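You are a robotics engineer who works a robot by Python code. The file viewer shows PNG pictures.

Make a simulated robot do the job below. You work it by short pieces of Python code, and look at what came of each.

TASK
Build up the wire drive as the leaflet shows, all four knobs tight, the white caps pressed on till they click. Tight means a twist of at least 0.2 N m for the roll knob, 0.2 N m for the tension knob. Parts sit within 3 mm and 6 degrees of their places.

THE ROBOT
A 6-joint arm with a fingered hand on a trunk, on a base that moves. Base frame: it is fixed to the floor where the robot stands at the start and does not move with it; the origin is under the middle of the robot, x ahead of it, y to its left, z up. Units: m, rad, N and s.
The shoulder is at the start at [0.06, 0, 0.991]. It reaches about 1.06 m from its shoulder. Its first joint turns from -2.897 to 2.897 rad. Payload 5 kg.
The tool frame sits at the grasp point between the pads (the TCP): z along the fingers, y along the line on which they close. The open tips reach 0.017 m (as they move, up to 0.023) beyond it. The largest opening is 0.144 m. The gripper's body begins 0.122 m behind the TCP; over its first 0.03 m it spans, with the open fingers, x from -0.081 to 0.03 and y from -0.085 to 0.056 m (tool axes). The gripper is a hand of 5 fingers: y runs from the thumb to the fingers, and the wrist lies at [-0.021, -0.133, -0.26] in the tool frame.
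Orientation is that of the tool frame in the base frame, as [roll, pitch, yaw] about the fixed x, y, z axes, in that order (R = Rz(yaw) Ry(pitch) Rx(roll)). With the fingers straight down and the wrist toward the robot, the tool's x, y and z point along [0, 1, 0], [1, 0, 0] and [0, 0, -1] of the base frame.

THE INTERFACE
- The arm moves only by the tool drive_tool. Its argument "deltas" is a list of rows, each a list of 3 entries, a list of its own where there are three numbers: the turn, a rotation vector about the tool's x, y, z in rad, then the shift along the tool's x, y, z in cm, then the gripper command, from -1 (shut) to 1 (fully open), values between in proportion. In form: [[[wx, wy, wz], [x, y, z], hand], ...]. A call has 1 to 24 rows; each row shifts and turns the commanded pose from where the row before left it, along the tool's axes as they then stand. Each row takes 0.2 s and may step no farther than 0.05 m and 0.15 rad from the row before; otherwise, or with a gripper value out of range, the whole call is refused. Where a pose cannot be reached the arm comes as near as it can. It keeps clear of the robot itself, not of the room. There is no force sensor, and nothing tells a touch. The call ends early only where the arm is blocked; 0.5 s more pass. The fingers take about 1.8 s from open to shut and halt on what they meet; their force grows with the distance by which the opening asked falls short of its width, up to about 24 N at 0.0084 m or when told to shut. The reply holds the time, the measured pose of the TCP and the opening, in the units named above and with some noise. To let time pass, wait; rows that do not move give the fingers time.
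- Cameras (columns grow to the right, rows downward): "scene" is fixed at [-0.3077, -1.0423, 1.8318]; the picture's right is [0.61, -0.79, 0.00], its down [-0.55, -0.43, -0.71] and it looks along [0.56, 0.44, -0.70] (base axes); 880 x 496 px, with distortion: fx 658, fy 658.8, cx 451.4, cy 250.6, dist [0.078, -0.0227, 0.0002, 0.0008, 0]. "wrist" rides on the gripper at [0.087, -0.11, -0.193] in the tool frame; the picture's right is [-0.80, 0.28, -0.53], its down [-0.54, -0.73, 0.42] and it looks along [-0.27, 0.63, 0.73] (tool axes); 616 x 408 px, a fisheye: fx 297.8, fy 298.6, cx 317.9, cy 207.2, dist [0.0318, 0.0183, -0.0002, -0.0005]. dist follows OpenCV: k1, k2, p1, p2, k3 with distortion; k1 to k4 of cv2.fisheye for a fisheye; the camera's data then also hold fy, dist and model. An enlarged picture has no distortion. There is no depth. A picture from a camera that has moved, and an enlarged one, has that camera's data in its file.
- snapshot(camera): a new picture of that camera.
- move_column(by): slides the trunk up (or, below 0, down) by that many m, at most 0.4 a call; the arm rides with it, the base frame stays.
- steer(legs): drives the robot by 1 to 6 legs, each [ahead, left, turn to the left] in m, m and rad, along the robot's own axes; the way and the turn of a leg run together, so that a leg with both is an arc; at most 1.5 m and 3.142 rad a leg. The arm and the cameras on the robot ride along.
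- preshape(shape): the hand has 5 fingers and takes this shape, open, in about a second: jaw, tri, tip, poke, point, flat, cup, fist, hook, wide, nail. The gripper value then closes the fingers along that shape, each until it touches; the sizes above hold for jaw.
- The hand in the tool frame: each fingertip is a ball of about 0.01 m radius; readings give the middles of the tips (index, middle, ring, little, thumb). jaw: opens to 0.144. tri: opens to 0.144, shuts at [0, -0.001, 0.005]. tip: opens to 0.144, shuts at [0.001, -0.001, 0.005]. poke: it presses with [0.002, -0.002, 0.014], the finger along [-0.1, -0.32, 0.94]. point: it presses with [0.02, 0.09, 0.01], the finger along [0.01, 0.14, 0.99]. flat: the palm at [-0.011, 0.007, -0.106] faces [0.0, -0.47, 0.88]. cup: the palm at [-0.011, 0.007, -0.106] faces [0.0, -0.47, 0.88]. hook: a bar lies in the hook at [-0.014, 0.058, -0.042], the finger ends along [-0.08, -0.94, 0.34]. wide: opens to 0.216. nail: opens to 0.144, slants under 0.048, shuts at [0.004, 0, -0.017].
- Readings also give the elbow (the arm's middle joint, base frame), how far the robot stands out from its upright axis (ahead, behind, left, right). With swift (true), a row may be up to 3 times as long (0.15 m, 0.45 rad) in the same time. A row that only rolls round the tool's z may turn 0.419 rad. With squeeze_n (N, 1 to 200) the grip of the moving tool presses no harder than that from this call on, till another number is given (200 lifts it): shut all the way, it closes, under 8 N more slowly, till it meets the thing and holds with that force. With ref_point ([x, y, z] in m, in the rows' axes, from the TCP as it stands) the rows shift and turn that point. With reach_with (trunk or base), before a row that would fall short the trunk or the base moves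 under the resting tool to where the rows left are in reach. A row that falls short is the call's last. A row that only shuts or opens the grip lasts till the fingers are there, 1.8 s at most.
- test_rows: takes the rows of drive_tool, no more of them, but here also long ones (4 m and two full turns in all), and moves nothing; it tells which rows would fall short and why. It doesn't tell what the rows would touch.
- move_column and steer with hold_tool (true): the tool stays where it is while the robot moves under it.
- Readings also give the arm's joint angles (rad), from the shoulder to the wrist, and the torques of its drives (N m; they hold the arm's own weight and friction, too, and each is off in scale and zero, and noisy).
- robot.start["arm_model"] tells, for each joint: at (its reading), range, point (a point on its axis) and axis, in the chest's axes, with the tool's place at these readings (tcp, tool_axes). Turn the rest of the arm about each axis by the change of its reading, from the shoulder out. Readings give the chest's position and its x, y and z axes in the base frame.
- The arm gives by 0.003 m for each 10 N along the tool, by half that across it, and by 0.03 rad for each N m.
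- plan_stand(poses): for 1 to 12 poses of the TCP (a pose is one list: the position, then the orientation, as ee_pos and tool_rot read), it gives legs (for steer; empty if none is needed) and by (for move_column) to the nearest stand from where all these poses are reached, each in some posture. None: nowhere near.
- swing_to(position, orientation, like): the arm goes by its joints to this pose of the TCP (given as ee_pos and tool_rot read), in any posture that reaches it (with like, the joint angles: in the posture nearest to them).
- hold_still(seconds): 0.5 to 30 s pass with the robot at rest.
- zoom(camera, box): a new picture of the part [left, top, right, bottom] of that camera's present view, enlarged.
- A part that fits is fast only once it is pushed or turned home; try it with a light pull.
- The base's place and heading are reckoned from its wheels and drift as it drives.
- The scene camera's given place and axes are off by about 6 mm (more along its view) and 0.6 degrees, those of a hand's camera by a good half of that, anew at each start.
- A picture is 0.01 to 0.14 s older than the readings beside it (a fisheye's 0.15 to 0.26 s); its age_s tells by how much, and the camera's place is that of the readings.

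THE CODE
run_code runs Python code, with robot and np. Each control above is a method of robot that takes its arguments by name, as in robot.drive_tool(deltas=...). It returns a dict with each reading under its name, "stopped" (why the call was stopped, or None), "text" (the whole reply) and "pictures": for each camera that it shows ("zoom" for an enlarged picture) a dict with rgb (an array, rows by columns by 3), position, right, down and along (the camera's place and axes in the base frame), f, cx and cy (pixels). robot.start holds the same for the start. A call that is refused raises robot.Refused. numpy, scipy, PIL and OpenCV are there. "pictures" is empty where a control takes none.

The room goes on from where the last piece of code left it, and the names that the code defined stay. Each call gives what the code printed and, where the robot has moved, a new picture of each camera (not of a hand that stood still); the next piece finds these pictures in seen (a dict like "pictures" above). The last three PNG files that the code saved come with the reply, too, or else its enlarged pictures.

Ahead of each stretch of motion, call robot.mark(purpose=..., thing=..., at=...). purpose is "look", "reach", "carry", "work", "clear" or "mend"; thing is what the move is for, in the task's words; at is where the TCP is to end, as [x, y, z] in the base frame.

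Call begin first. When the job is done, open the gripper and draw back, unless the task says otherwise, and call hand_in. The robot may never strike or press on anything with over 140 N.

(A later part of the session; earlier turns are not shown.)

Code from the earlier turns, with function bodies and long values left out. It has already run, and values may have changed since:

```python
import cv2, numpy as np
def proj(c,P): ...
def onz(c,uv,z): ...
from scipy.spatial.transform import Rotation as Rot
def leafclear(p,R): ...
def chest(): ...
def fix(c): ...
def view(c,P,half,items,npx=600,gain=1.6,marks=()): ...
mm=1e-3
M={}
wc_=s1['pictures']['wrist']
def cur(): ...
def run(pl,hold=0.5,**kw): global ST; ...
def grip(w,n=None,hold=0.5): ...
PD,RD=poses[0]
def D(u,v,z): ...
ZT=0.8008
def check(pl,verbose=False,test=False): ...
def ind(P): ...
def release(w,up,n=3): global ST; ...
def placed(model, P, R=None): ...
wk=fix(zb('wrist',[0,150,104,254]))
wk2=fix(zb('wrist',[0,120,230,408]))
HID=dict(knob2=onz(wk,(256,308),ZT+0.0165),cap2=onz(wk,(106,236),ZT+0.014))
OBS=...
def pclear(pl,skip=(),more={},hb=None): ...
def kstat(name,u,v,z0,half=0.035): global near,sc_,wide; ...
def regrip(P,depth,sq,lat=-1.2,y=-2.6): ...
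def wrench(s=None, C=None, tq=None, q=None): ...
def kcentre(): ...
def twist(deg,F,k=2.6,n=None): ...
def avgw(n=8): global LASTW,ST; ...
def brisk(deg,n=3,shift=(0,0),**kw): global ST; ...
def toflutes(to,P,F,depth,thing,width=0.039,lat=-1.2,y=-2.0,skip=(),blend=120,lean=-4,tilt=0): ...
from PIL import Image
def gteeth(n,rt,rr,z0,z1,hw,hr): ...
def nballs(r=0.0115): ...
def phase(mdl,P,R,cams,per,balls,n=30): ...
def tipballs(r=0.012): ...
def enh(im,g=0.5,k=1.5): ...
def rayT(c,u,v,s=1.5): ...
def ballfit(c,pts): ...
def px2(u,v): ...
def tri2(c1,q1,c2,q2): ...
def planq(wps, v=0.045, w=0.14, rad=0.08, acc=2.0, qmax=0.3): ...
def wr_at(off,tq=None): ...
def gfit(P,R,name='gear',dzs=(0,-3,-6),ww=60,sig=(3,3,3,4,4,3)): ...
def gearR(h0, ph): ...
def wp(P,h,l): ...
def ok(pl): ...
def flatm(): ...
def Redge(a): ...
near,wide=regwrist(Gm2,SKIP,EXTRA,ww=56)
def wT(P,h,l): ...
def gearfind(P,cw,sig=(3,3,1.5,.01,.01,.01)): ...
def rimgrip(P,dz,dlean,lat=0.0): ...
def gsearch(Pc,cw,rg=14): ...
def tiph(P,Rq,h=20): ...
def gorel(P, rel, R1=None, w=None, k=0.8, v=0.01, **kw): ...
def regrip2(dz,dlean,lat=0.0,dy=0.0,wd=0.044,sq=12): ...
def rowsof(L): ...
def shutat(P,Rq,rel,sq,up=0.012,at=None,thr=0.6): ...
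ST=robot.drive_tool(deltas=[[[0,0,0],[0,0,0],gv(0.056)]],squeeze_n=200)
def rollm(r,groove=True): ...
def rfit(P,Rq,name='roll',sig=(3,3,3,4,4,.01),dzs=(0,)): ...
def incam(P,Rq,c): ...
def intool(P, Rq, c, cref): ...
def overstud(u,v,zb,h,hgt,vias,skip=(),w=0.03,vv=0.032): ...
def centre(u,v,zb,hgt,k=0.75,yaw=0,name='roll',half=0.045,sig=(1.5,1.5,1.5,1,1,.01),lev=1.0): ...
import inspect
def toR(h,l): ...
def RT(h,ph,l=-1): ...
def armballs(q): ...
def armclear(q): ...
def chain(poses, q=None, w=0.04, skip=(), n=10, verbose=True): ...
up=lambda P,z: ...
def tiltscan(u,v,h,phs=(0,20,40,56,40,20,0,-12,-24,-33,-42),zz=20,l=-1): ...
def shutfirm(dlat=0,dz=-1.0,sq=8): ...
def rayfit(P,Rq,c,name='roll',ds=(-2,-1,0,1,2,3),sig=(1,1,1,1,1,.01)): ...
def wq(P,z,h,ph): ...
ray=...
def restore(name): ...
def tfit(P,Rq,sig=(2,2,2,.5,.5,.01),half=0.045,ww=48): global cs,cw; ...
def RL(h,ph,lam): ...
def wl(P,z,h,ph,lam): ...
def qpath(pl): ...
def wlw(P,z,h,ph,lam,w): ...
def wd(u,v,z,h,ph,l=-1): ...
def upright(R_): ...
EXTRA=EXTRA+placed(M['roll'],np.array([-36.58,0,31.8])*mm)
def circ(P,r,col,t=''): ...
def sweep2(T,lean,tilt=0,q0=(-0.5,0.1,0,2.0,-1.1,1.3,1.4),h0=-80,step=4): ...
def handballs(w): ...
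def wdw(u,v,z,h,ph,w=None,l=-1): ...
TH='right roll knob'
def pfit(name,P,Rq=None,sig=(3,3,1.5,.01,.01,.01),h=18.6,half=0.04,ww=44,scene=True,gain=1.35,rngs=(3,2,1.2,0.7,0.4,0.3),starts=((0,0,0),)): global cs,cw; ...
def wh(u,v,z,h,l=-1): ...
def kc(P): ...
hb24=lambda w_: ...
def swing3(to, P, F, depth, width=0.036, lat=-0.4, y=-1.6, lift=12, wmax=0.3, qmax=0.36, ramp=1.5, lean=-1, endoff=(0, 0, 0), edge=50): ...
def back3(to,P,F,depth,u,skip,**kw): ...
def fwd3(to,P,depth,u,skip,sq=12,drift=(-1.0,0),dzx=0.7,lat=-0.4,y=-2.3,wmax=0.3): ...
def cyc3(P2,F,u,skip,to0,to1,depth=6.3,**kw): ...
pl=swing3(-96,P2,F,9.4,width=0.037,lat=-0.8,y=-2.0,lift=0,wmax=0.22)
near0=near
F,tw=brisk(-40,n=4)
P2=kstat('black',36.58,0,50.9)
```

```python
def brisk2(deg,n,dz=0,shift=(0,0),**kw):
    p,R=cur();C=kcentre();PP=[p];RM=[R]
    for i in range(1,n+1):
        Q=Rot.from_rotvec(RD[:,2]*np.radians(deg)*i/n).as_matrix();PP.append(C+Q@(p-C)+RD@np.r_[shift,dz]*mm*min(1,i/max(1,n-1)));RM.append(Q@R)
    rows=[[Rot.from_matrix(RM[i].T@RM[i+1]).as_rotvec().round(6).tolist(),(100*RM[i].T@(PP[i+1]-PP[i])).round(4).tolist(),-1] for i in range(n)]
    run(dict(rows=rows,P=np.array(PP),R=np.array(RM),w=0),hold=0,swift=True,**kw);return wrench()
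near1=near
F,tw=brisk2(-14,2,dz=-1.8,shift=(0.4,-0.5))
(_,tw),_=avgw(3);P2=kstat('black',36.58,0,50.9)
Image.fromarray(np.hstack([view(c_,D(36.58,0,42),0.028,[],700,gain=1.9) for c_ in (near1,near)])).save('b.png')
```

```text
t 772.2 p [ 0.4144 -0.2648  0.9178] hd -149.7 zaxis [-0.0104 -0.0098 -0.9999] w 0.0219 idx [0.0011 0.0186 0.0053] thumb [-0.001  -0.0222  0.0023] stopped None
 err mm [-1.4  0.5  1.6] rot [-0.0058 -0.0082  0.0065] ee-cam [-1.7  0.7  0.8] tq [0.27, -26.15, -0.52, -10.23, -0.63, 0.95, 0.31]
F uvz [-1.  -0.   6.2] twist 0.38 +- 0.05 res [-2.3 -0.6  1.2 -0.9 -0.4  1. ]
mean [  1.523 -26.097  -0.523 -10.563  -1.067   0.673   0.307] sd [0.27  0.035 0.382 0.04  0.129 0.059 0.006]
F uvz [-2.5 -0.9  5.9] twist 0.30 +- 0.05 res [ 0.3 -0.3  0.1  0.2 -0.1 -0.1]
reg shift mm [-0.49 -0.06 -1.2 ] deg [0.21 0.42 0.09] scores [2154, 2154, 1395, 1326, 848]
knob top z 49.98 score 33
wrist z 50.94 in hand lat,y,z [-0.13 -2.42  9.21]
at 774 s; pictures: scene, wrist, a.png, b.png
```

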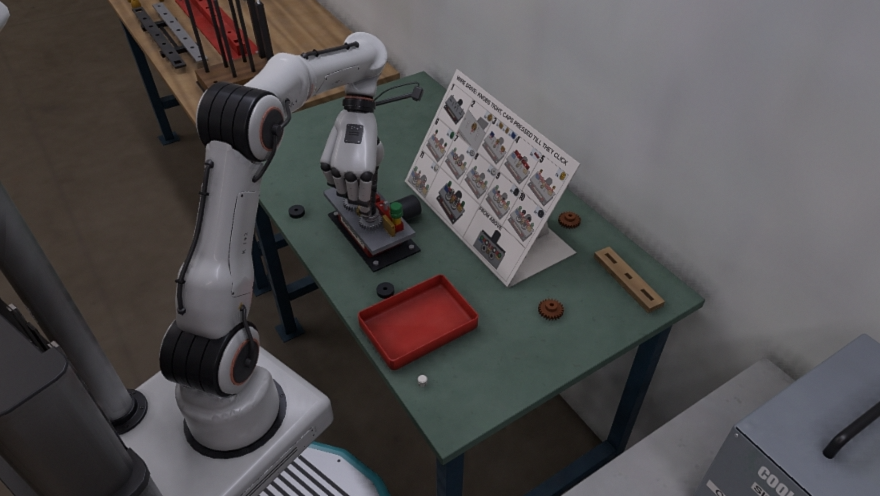

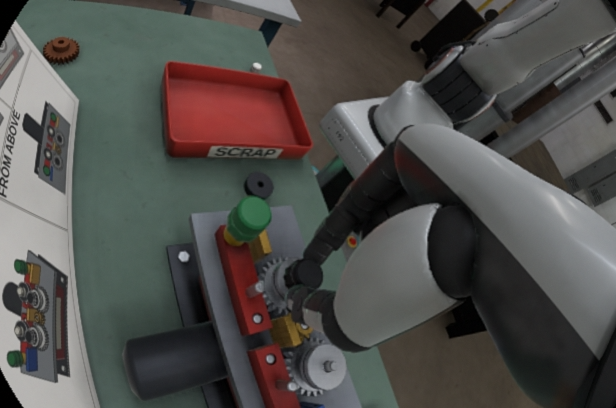

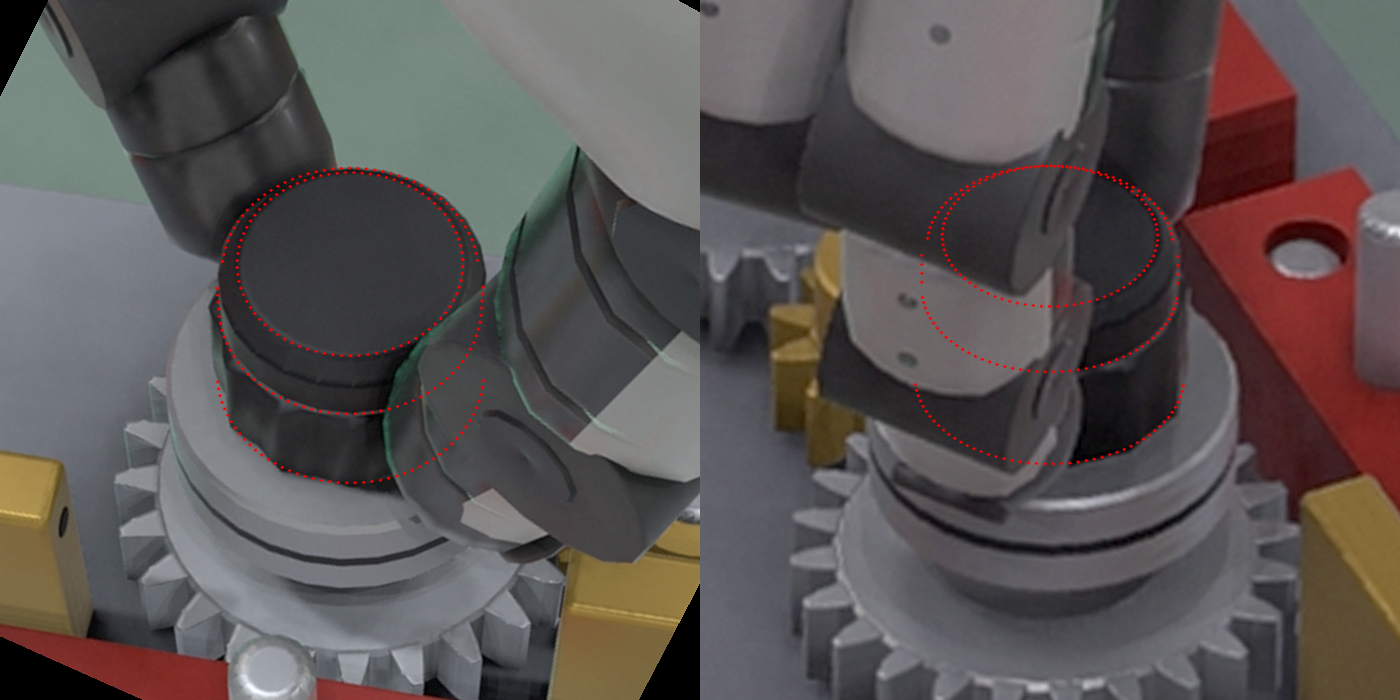

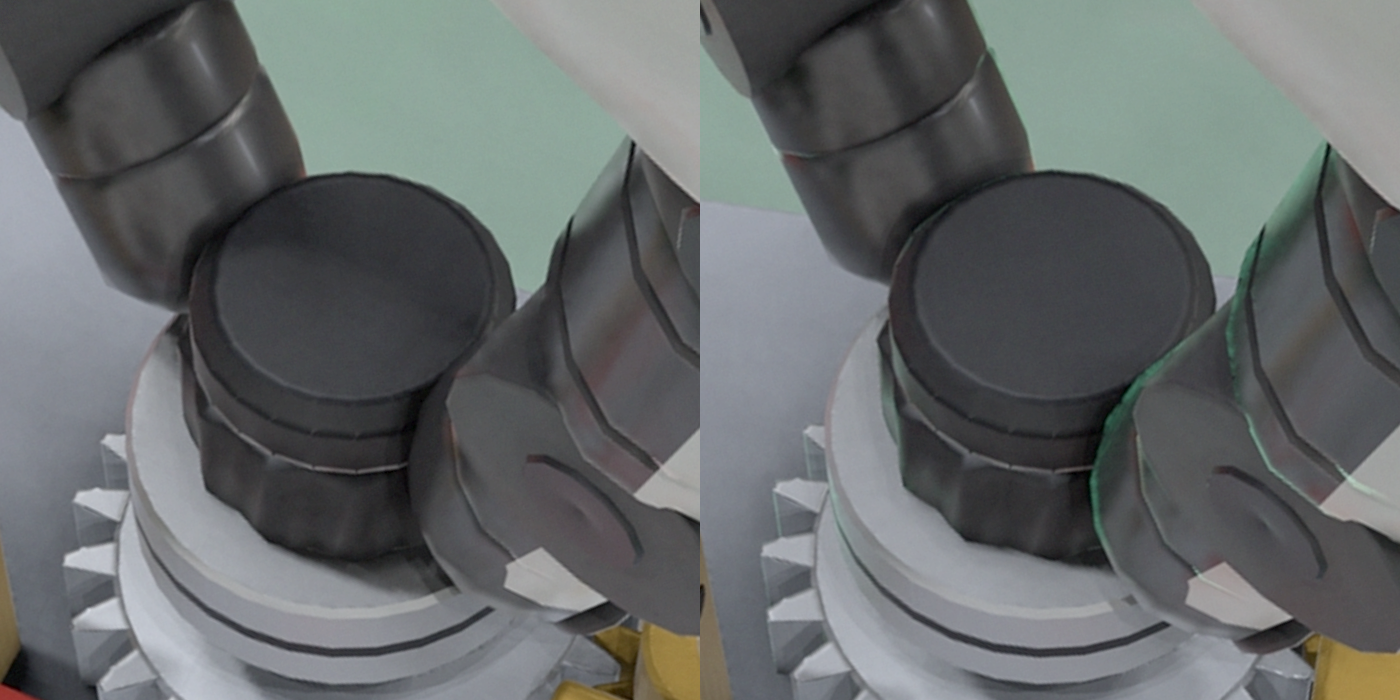

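```python
near2=near
F,tw=brisk2(-14,2,dz=0.4,shift=(-0.6,-0.2))
(_,tw),_=avgw(3);P2=kstat('black',36.58,0,50.9)
Image.fromarray(np.hstack([view(c_,D(36.58,0,42),0.028,[],700,gain=1.9) for c_ in (near2,near)])).save('b.png')
```

```text
t 774.5 p [ 0.4124 -0.2606  0.9186] hd -163.9 zaxis [-0.0176 -0.0035 -0.9998] w 0.022 idx [0.0006 0.0169 0.0057] thumb [ 0.0007 -0.0213  0.0033] stopped None
 err mm [-1.5  3.2  1.6] rot [-0.0016 -0.0019 -0.0061] ee-cam [-0.5  0.3 -0.4] tq [5.56, -27.39, -0.68, -10.44, -2.86, -0.41, 0.65]
F uvz [-8.9 -4.5  5.5] twist 0.25 +- 0.06 res [ 3.2 -1.3  0.2  1.7 -0.1 -1.1]
mean [  5.623 -27.41   -0.39  -10.607  -3.217  -0.507   0.727] sd [0.102 0.286 0.066 0.15  0.084 0.032 0.015]
F uvz [-9.8 -4.9  4.7] twist 0.23 +- 0.06 res [ 1.4 -0.7  0.2  0.8 -0.1 -0.5]
reg shift mm [-0.6  -0.14 -1.27] deg [0.19 0.29 0.14] scores [2153, 1720, 1565, 1387, 950]
knob top z 50.32 score 62
wrist z 50.95 in hand lat,y,z [ 3.58 -3.32  8.42]
at 776 s; pictures: scene, wrist, a.png, b.png
```

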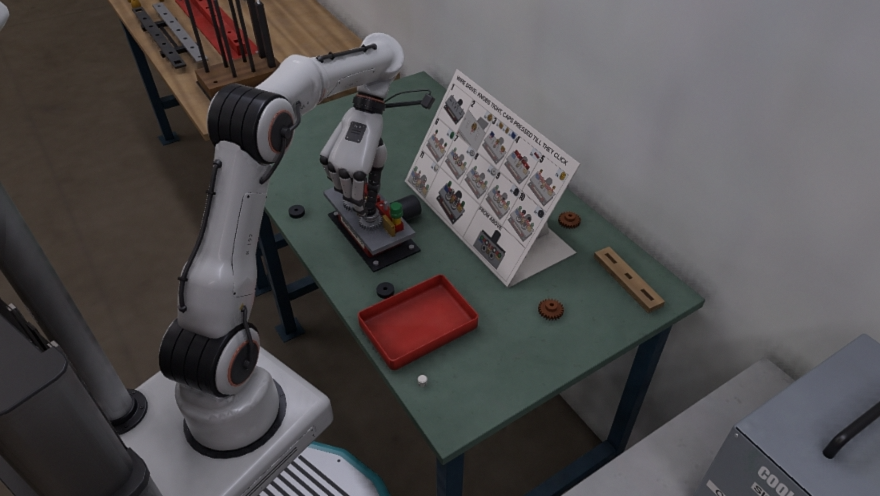

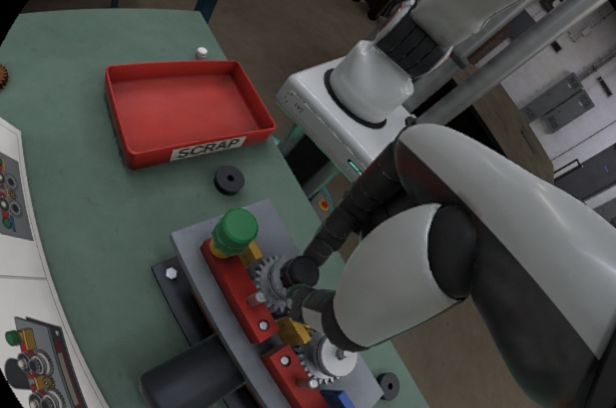

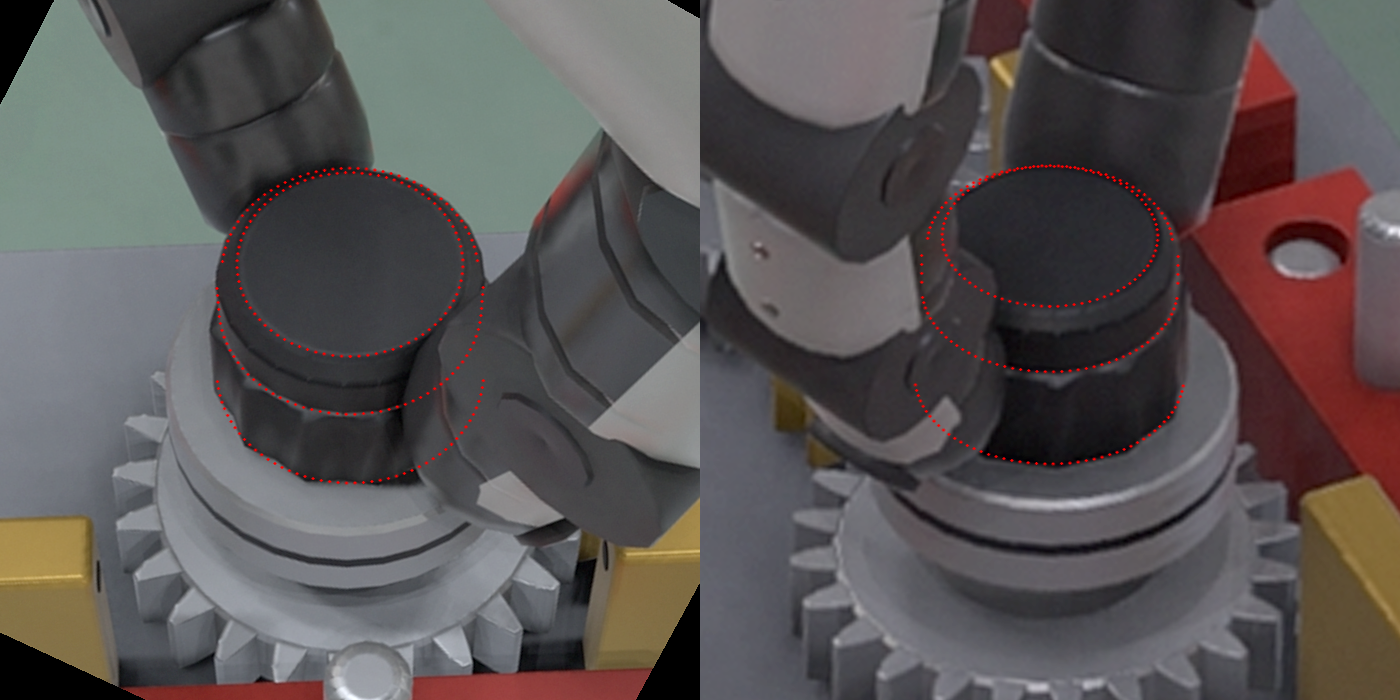

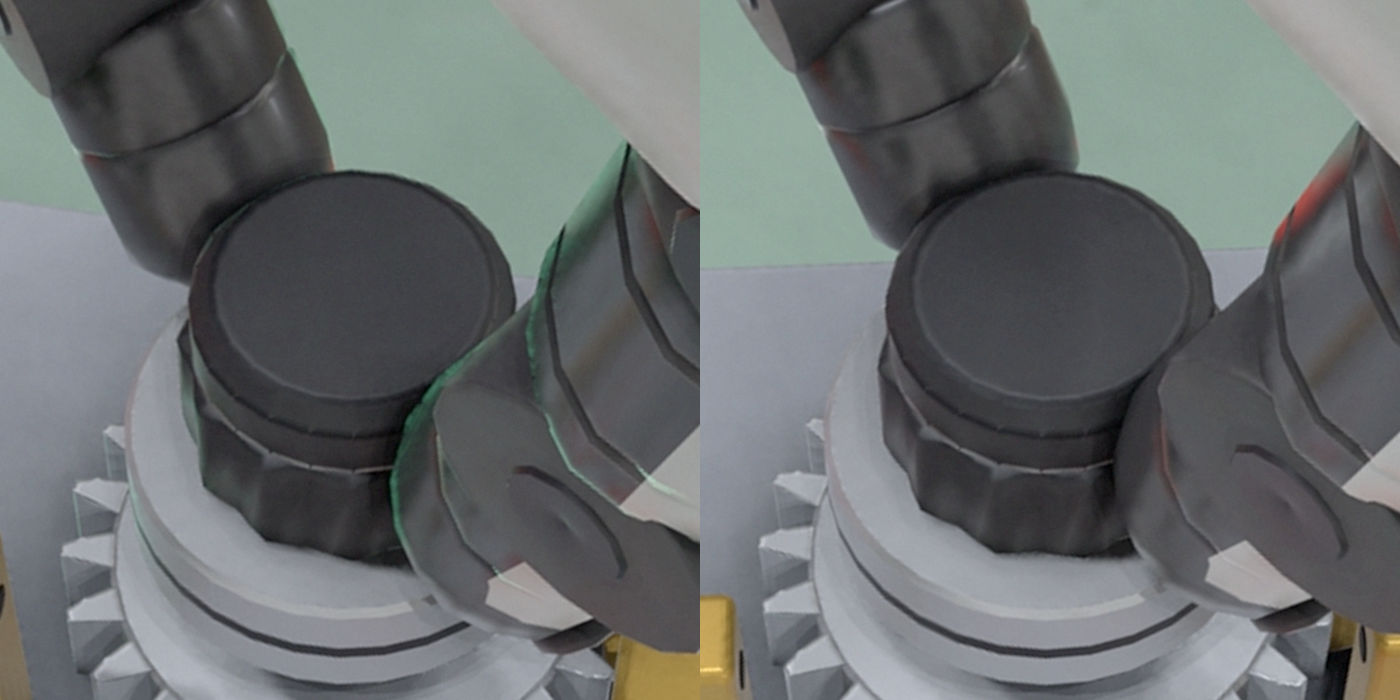

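```python
robot.mark(purpose='clear',thing=TH,at=list(map(float,cur()[0]+[0,0,0.04])))
grip(0.036,200,hold=0.5);wrench();P2=kstat('black',36.58,0,50.9)
EXTRA=EXTRA+placed(M['black'],np.array([36.58,0,50.9])*mm)
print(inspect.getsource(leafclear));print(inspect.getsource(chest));print(ST['text'])
```

```text
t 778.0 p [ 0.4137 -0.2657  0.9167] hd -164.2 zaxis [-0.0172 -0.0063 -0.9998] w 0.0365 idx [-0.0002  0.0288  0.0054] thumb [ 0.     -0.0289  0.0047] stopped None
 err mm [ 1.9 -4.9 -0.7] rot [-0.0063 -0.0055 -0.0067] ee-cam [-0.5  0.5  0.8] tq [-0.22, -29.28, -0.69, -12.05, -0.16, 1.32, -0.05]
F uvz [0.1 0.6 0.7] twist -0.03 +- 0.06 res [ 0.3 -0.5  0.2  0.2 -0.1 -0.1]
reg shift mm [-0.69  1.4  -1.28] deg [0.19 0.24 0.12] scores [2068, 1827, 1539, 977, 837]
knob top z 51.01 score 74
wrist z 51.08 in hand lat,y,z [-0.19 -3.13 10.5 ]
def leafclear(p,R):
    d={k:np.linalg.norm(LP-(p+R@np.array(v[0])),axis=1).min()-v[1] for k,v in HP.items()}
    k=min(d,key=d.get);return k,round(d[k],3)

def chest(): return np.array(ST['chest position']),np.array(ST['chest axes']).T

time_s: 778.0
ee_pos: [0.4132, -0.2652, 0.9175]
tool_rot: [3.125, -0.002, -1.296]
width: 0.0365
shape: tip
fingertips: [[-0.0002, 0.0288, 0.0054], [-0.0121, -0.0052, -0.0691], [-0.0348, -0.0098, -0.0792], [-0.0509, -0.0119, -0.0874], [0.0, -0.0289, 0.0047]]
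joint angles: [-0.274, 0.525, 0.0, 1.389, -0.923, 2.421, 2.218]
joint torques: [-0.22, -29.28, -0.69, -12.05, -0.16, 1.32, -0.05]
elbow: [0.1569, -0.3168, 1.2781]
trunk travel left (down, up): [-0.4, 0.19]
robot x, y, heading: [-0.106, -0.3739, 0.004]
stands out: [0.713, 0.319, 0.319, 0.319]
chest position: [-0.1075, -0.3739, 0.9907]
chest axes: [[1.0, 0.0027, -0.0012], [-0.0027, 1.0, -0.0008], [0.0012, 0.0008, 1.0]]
at 778 s; pictures: scene, wrist, a.png
```

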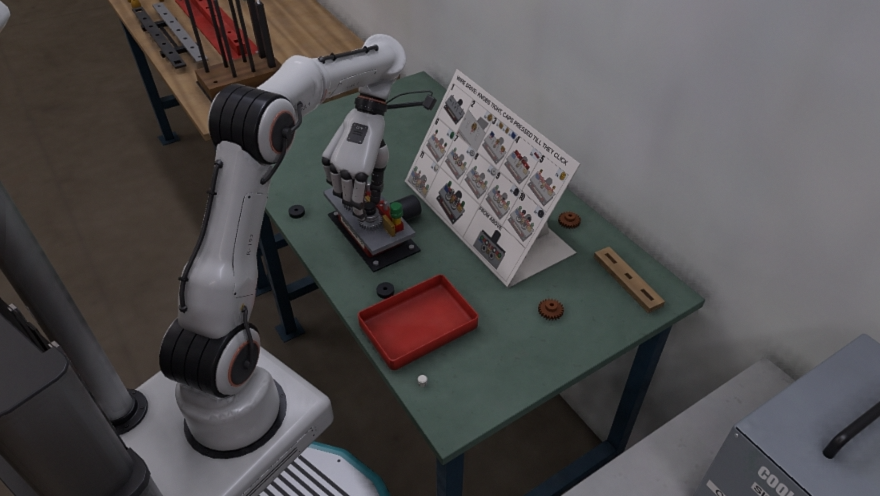

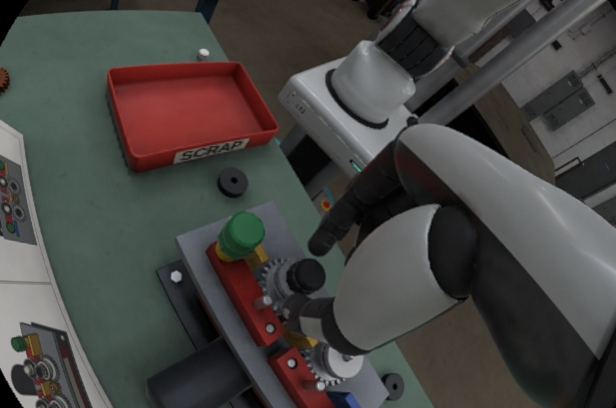

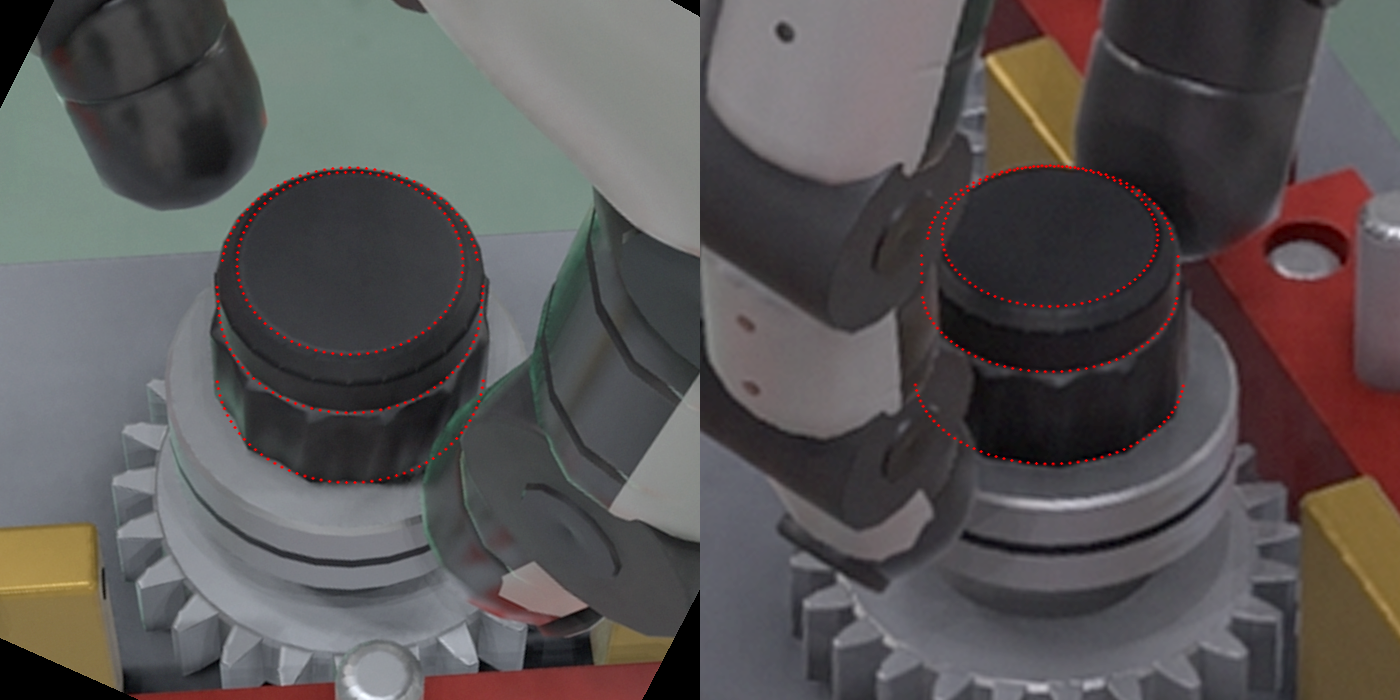

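```python
z1=robot.zoom(camera='scene',box=[0,200,520,493])['pictures']['zoom'];z2=robot.zoom(camera='wrist',box=[260,0,500,240])['pictures']['zoom']
ZS=fix(z1);ZW=fix(z2)
Image.fromarray(cv2.resize(enh(z1['rgb']) if False else np.ascontiguousarray(z1['rgb']),None,fx=2,fy=2,interpolation=cv2.INTER_CUBIC)).save('a.png')
Image.fromarray((255*(cv2.resize(np.ascontiguousarray(z2['rgb']),None,fx=2,fy=2,interpolation=cv2.INTER_CUBIC)/255.)**0.6).astype(np.uint8)).save('b.png')
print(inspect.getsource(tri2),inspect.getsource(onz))
```

```text
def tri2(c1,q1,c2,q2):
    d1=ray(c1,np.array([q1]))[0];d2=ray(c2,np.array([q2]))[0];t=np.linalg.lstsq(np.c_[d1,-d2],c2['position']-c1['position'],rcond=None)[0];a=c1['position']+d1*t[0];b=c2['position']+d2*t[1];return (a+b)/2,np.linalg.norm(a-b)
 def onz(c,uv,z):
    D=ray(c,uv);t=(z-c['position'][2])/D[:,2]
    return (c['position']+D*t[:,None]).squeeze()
at 778 s; pictures: a.png, b.png
```

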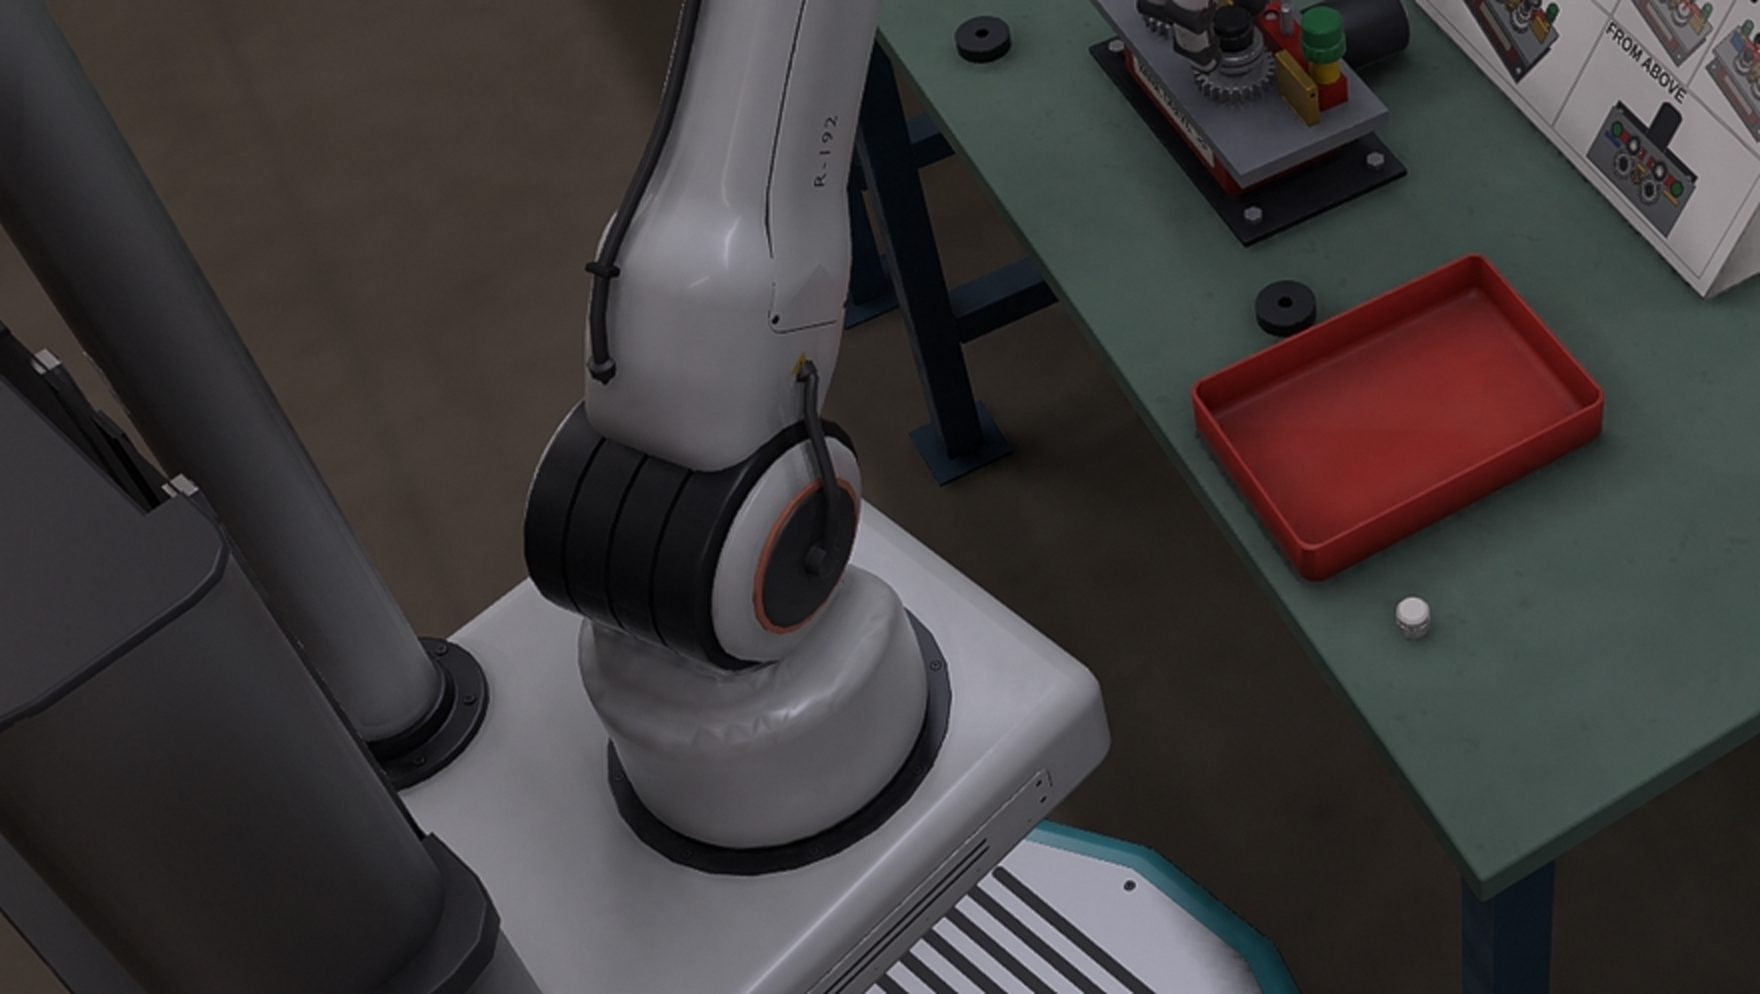

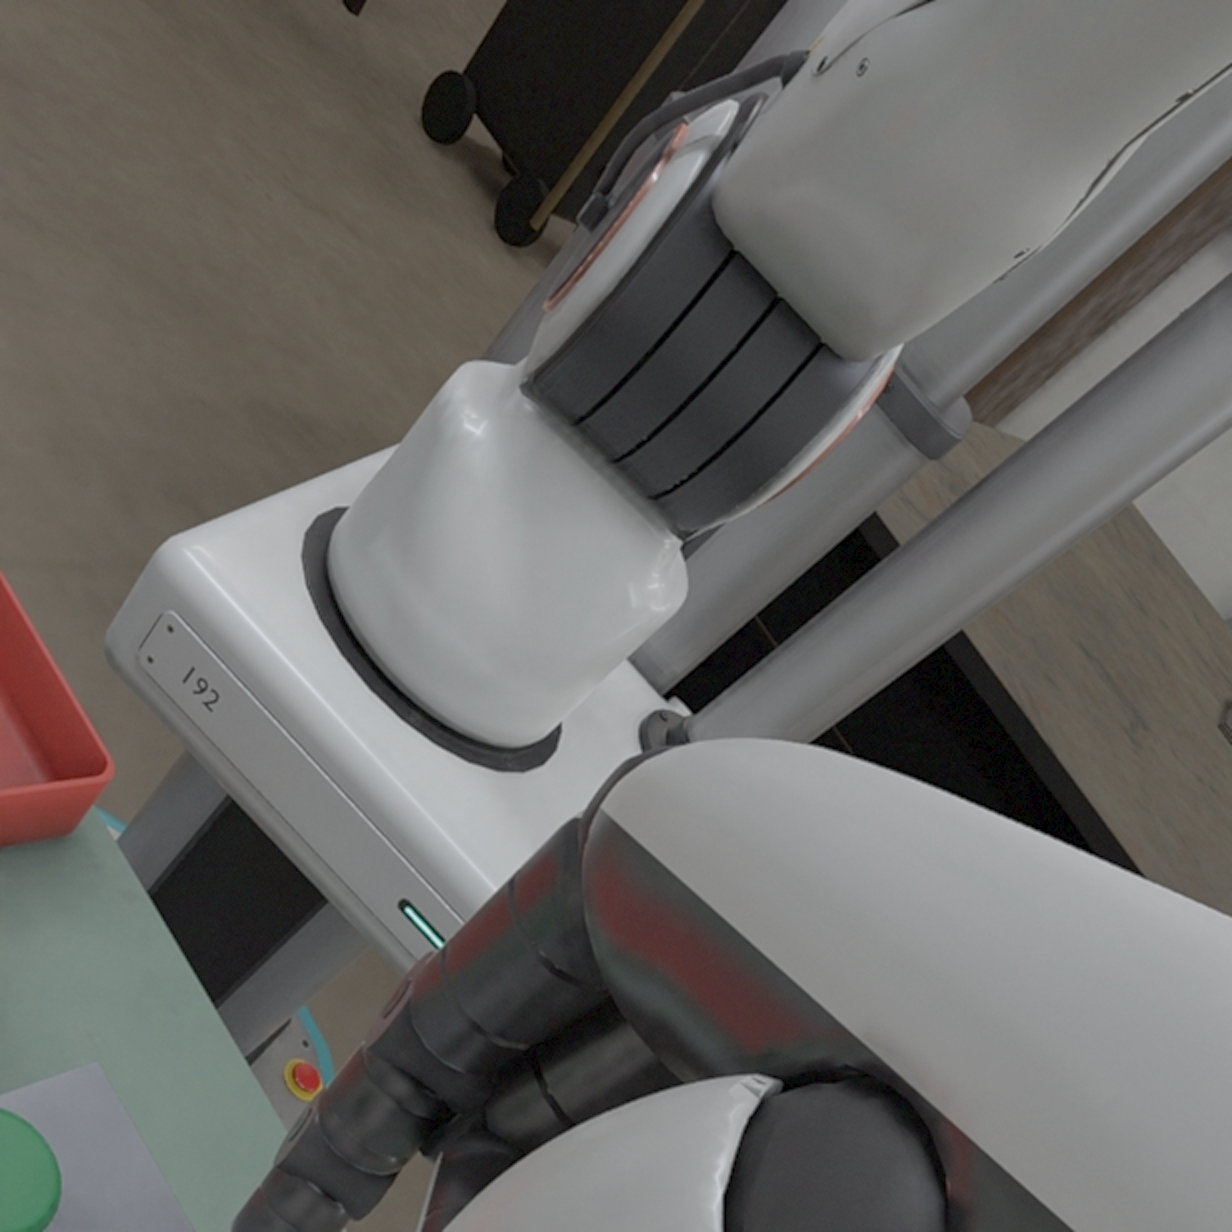

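```python
a,e1=tri2(ZS,(1087/2,676/2),ZW,(176/2,546/2));b_,e2=tri2(ZS,(1110/2,742/2),ZW,(108/2,652/2));cp,cR=chest();print(a-[cp[0],cp[1],0],e1,b_-[cp[0],cp[1],0],e2)
print(onz(ZS,np.array([[862/2,497/2],[450/2,638/2]]),a[2])-[cp[0],cp[1],0])
print({k:ind(v).round(0) for k,v in HID.items()})
for k,v in list(globals().items()):
    if isinstance(v,dict) and 'rgb' in v and 'position' in v and k not in('near','wide','cw','c2'):
        try:
            uv=proj(v,HID['knob2'])[0];H,W=v['rgb'].shape[:2]
            if 0<uv[0]<W and 0<uv[1]<H and (HID['knob2']-v['position'])@v['along']>0 and v['position'][0]>0.3: print(k,ind(v['position']).round(0),uv.round(0),(W,H))
        except Exception as ex: pass
```

```text
[ 0.1778 -0.1013  0.8117] 0.001408019084130168 [ 0.1806 -0.1026  0.7449] 0.0012529993818577298
[[ 0.1815  0.0822  0.8117]
 [-0.0154  0.1812  0.8117]]
{'knob2': array([ 92., 403., -52.]), 'cap2': array([ 38., 415., -54.])}
wc_ [385. 241.  92.] [347. 111.] (616, 408)
wk [355. 286. 172.] [256. 308.] (616, 616)
wk2 [355. 286. 172.] [197. 102.] (616, 616)
at 778 s; pictures: none, as the robot has not moved
```

```python
def gam(im,g_=0.6,f=1): return (255*(cv2.resize(np.ascontiguousarray(im),None,fx=f,fy=f,interpolation=cv2.INTER_CUBIC)/255.)**g_).astype(np.uint8)
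Image.fromarray(np.hstack([gam(wk['rgb'],0.6,1.5),gam(wk2['rgb'],0.6,1.5)])).save('a.png');Image.fromarray(gam(wc_['rgb'],0.6,2.5)).save('b.png')
for c_ in (wk,wk2): print(c_['f'],proj(c_,np.array([HID['knob2'],HID['cap2']]))*1.5)
```

```text
781.6 [[383.7505 462.0158]
 [158.6881 353.994 ]]
236.7 [[295.998  152.629 ]
 [227.84   119.9157]]
at 778 s; pictures: a.png, b.png
```

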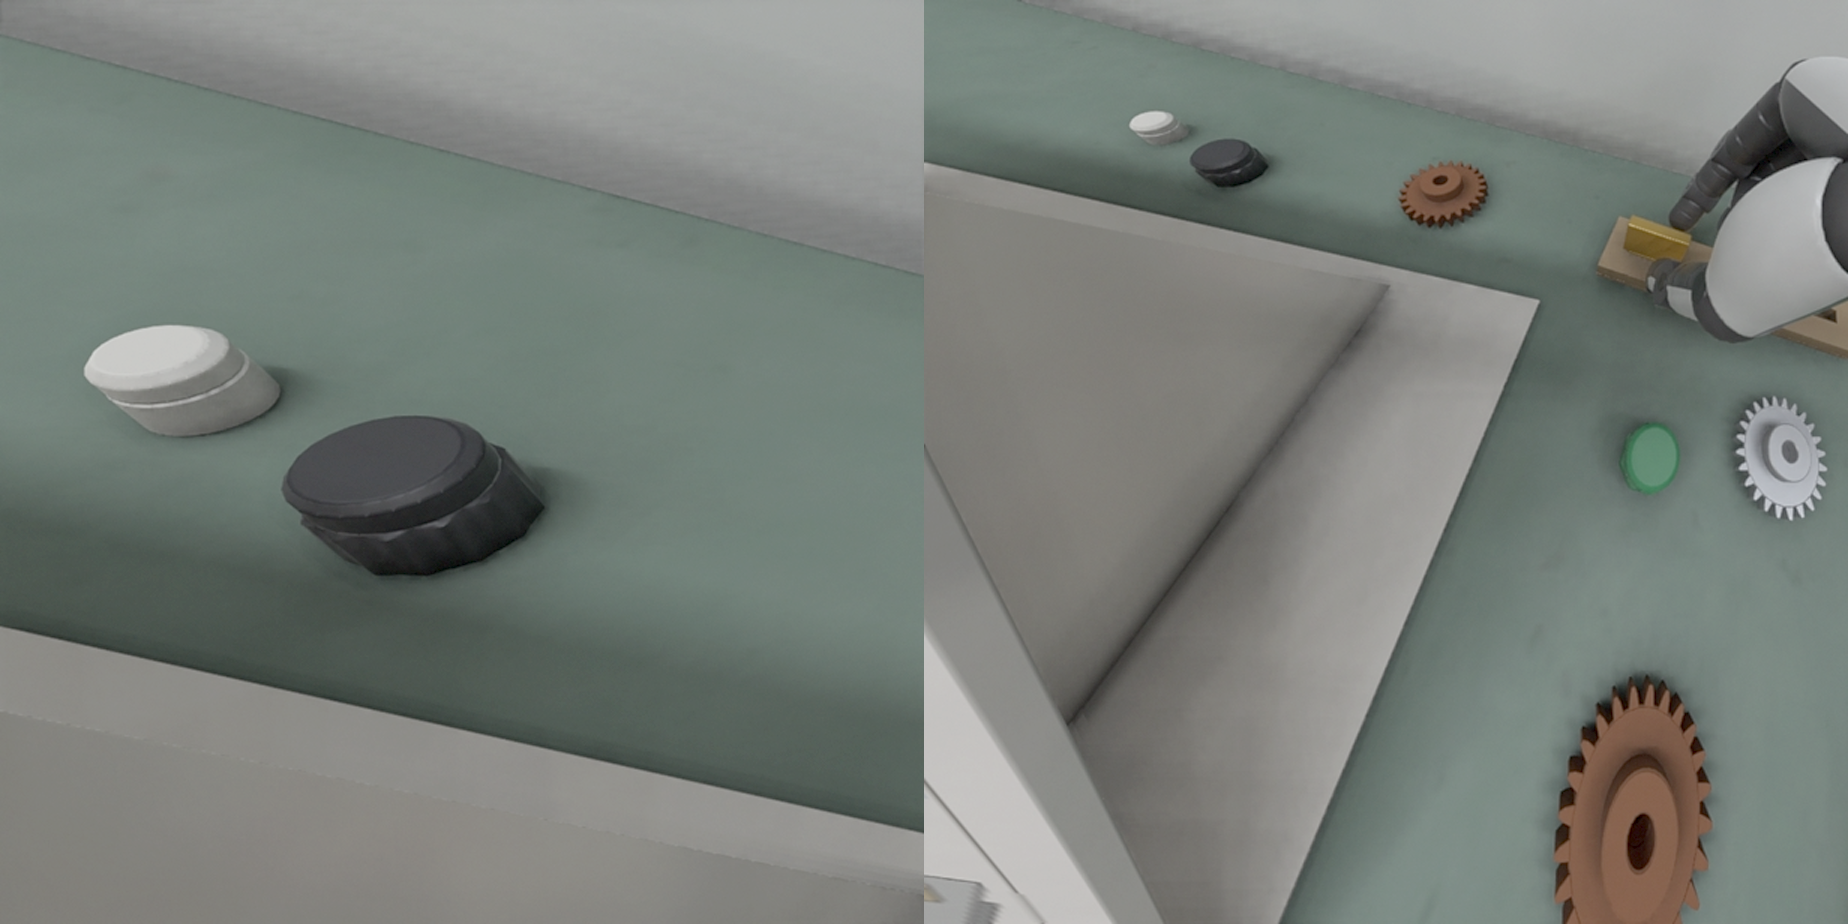

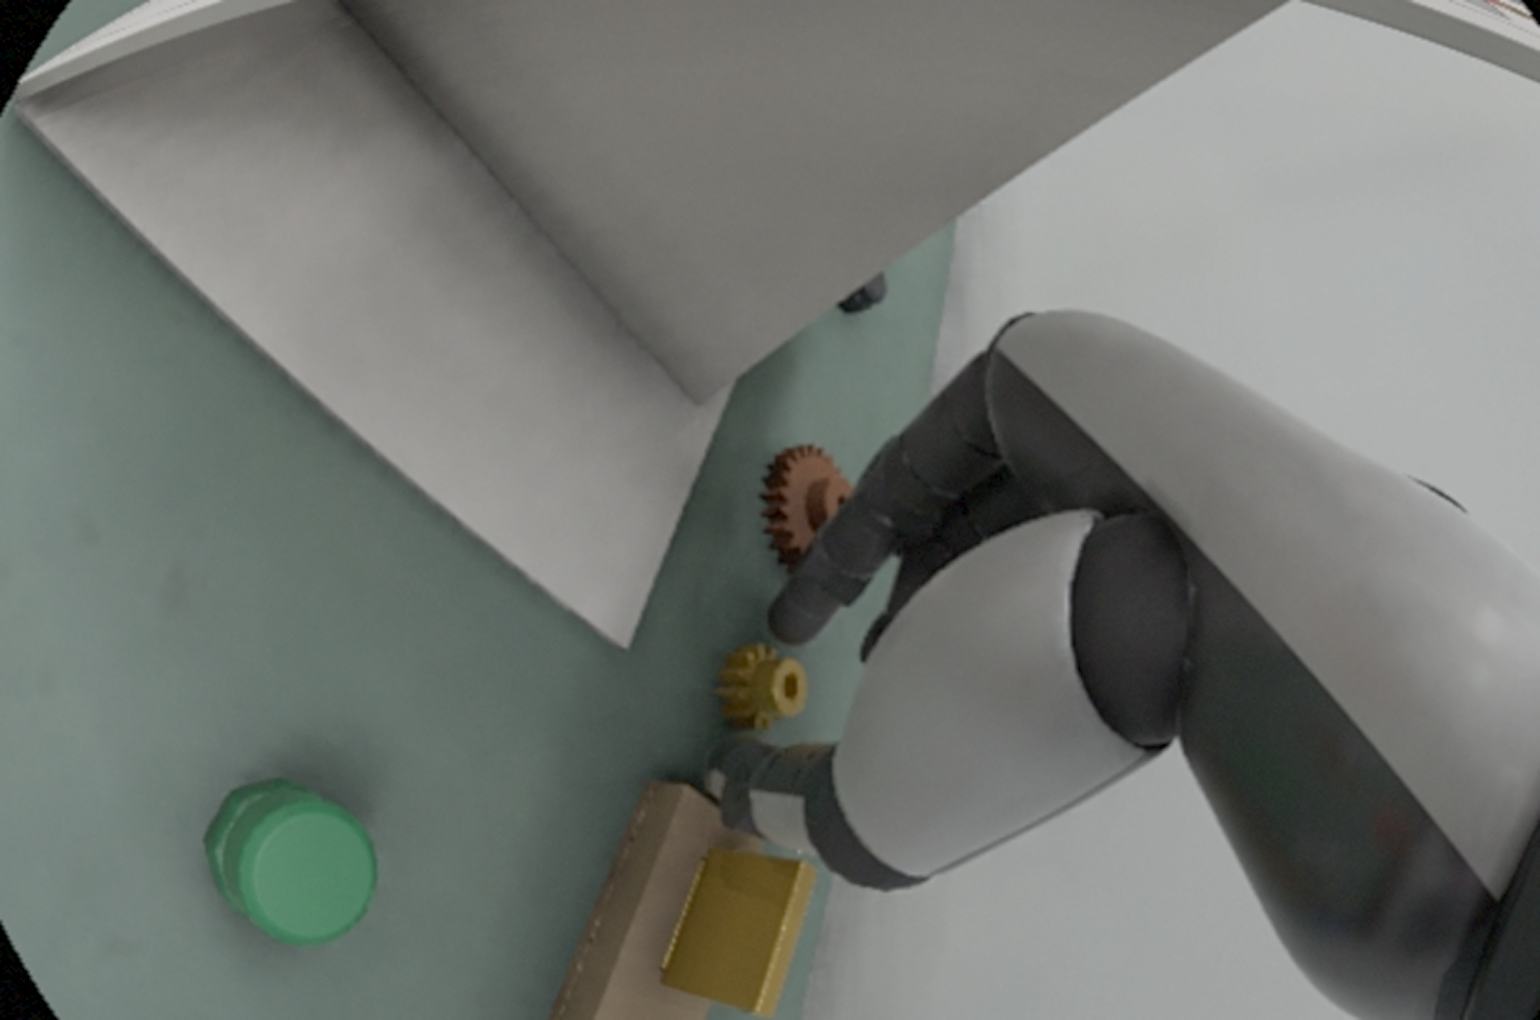

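```python
def onu(c_,uv,u):
    d=ray(c_,np.array([uv]))[0];o=ind(c_['position']);dd=RD.T@d;return o+dd*(u-o[0])/dd[0]
a=onz(wc_,np.array([[700/2.5,403/2.5]]),ZT+0.003);print('prop foot corner',ind(a).round(0),'plate corner',ind(onz(wc_,np.array([[627/2.5,648/2.5]]),ZT+0.003)).round(0))
u0=ind(a)[0];print('prop top',onu(wc_,(1297/2.5,1/2.5),u0).round(0),onu(wc_,(960/2.5,217/2.5),u0).round(0))
print('wk2: prop corner',ind(onz(wk2,np.array([[(1388-924)/1.5,287/1.5]]),ZT+0.003)).round(0),'table edge',[ind(onz(wk2,np.array([q_])/1.5,ZT)).round(0) for q_ in [(110,3),(700,160)]])
z=robot.zoom(camera='scene',box=[480,250,760,490])['pictures']['zoom'];ZF=fix(z);Image.fromarray(gam(z['rgb'],0.55,2)).save('a.png')
z=robot.zoom(camera='scene',box=[280,0,480,112])['pictures']['zoom'];ZG=fix(z);Image.fromarray(gam(z['rgb'],0.7,1.5)).save('b.png')
```

```text
prop foot corner [222. 353. -65.] plate corner [310. 363. -65.]
prop top [222. 297. 130.] [222. 323.  42.]
wk2: prop corner [224. 352. -65.] table edge [array([-148.,  499.,  -69.]), array([328., 495., -67.])]
at 778 s; pictures: a.png, b.png
```

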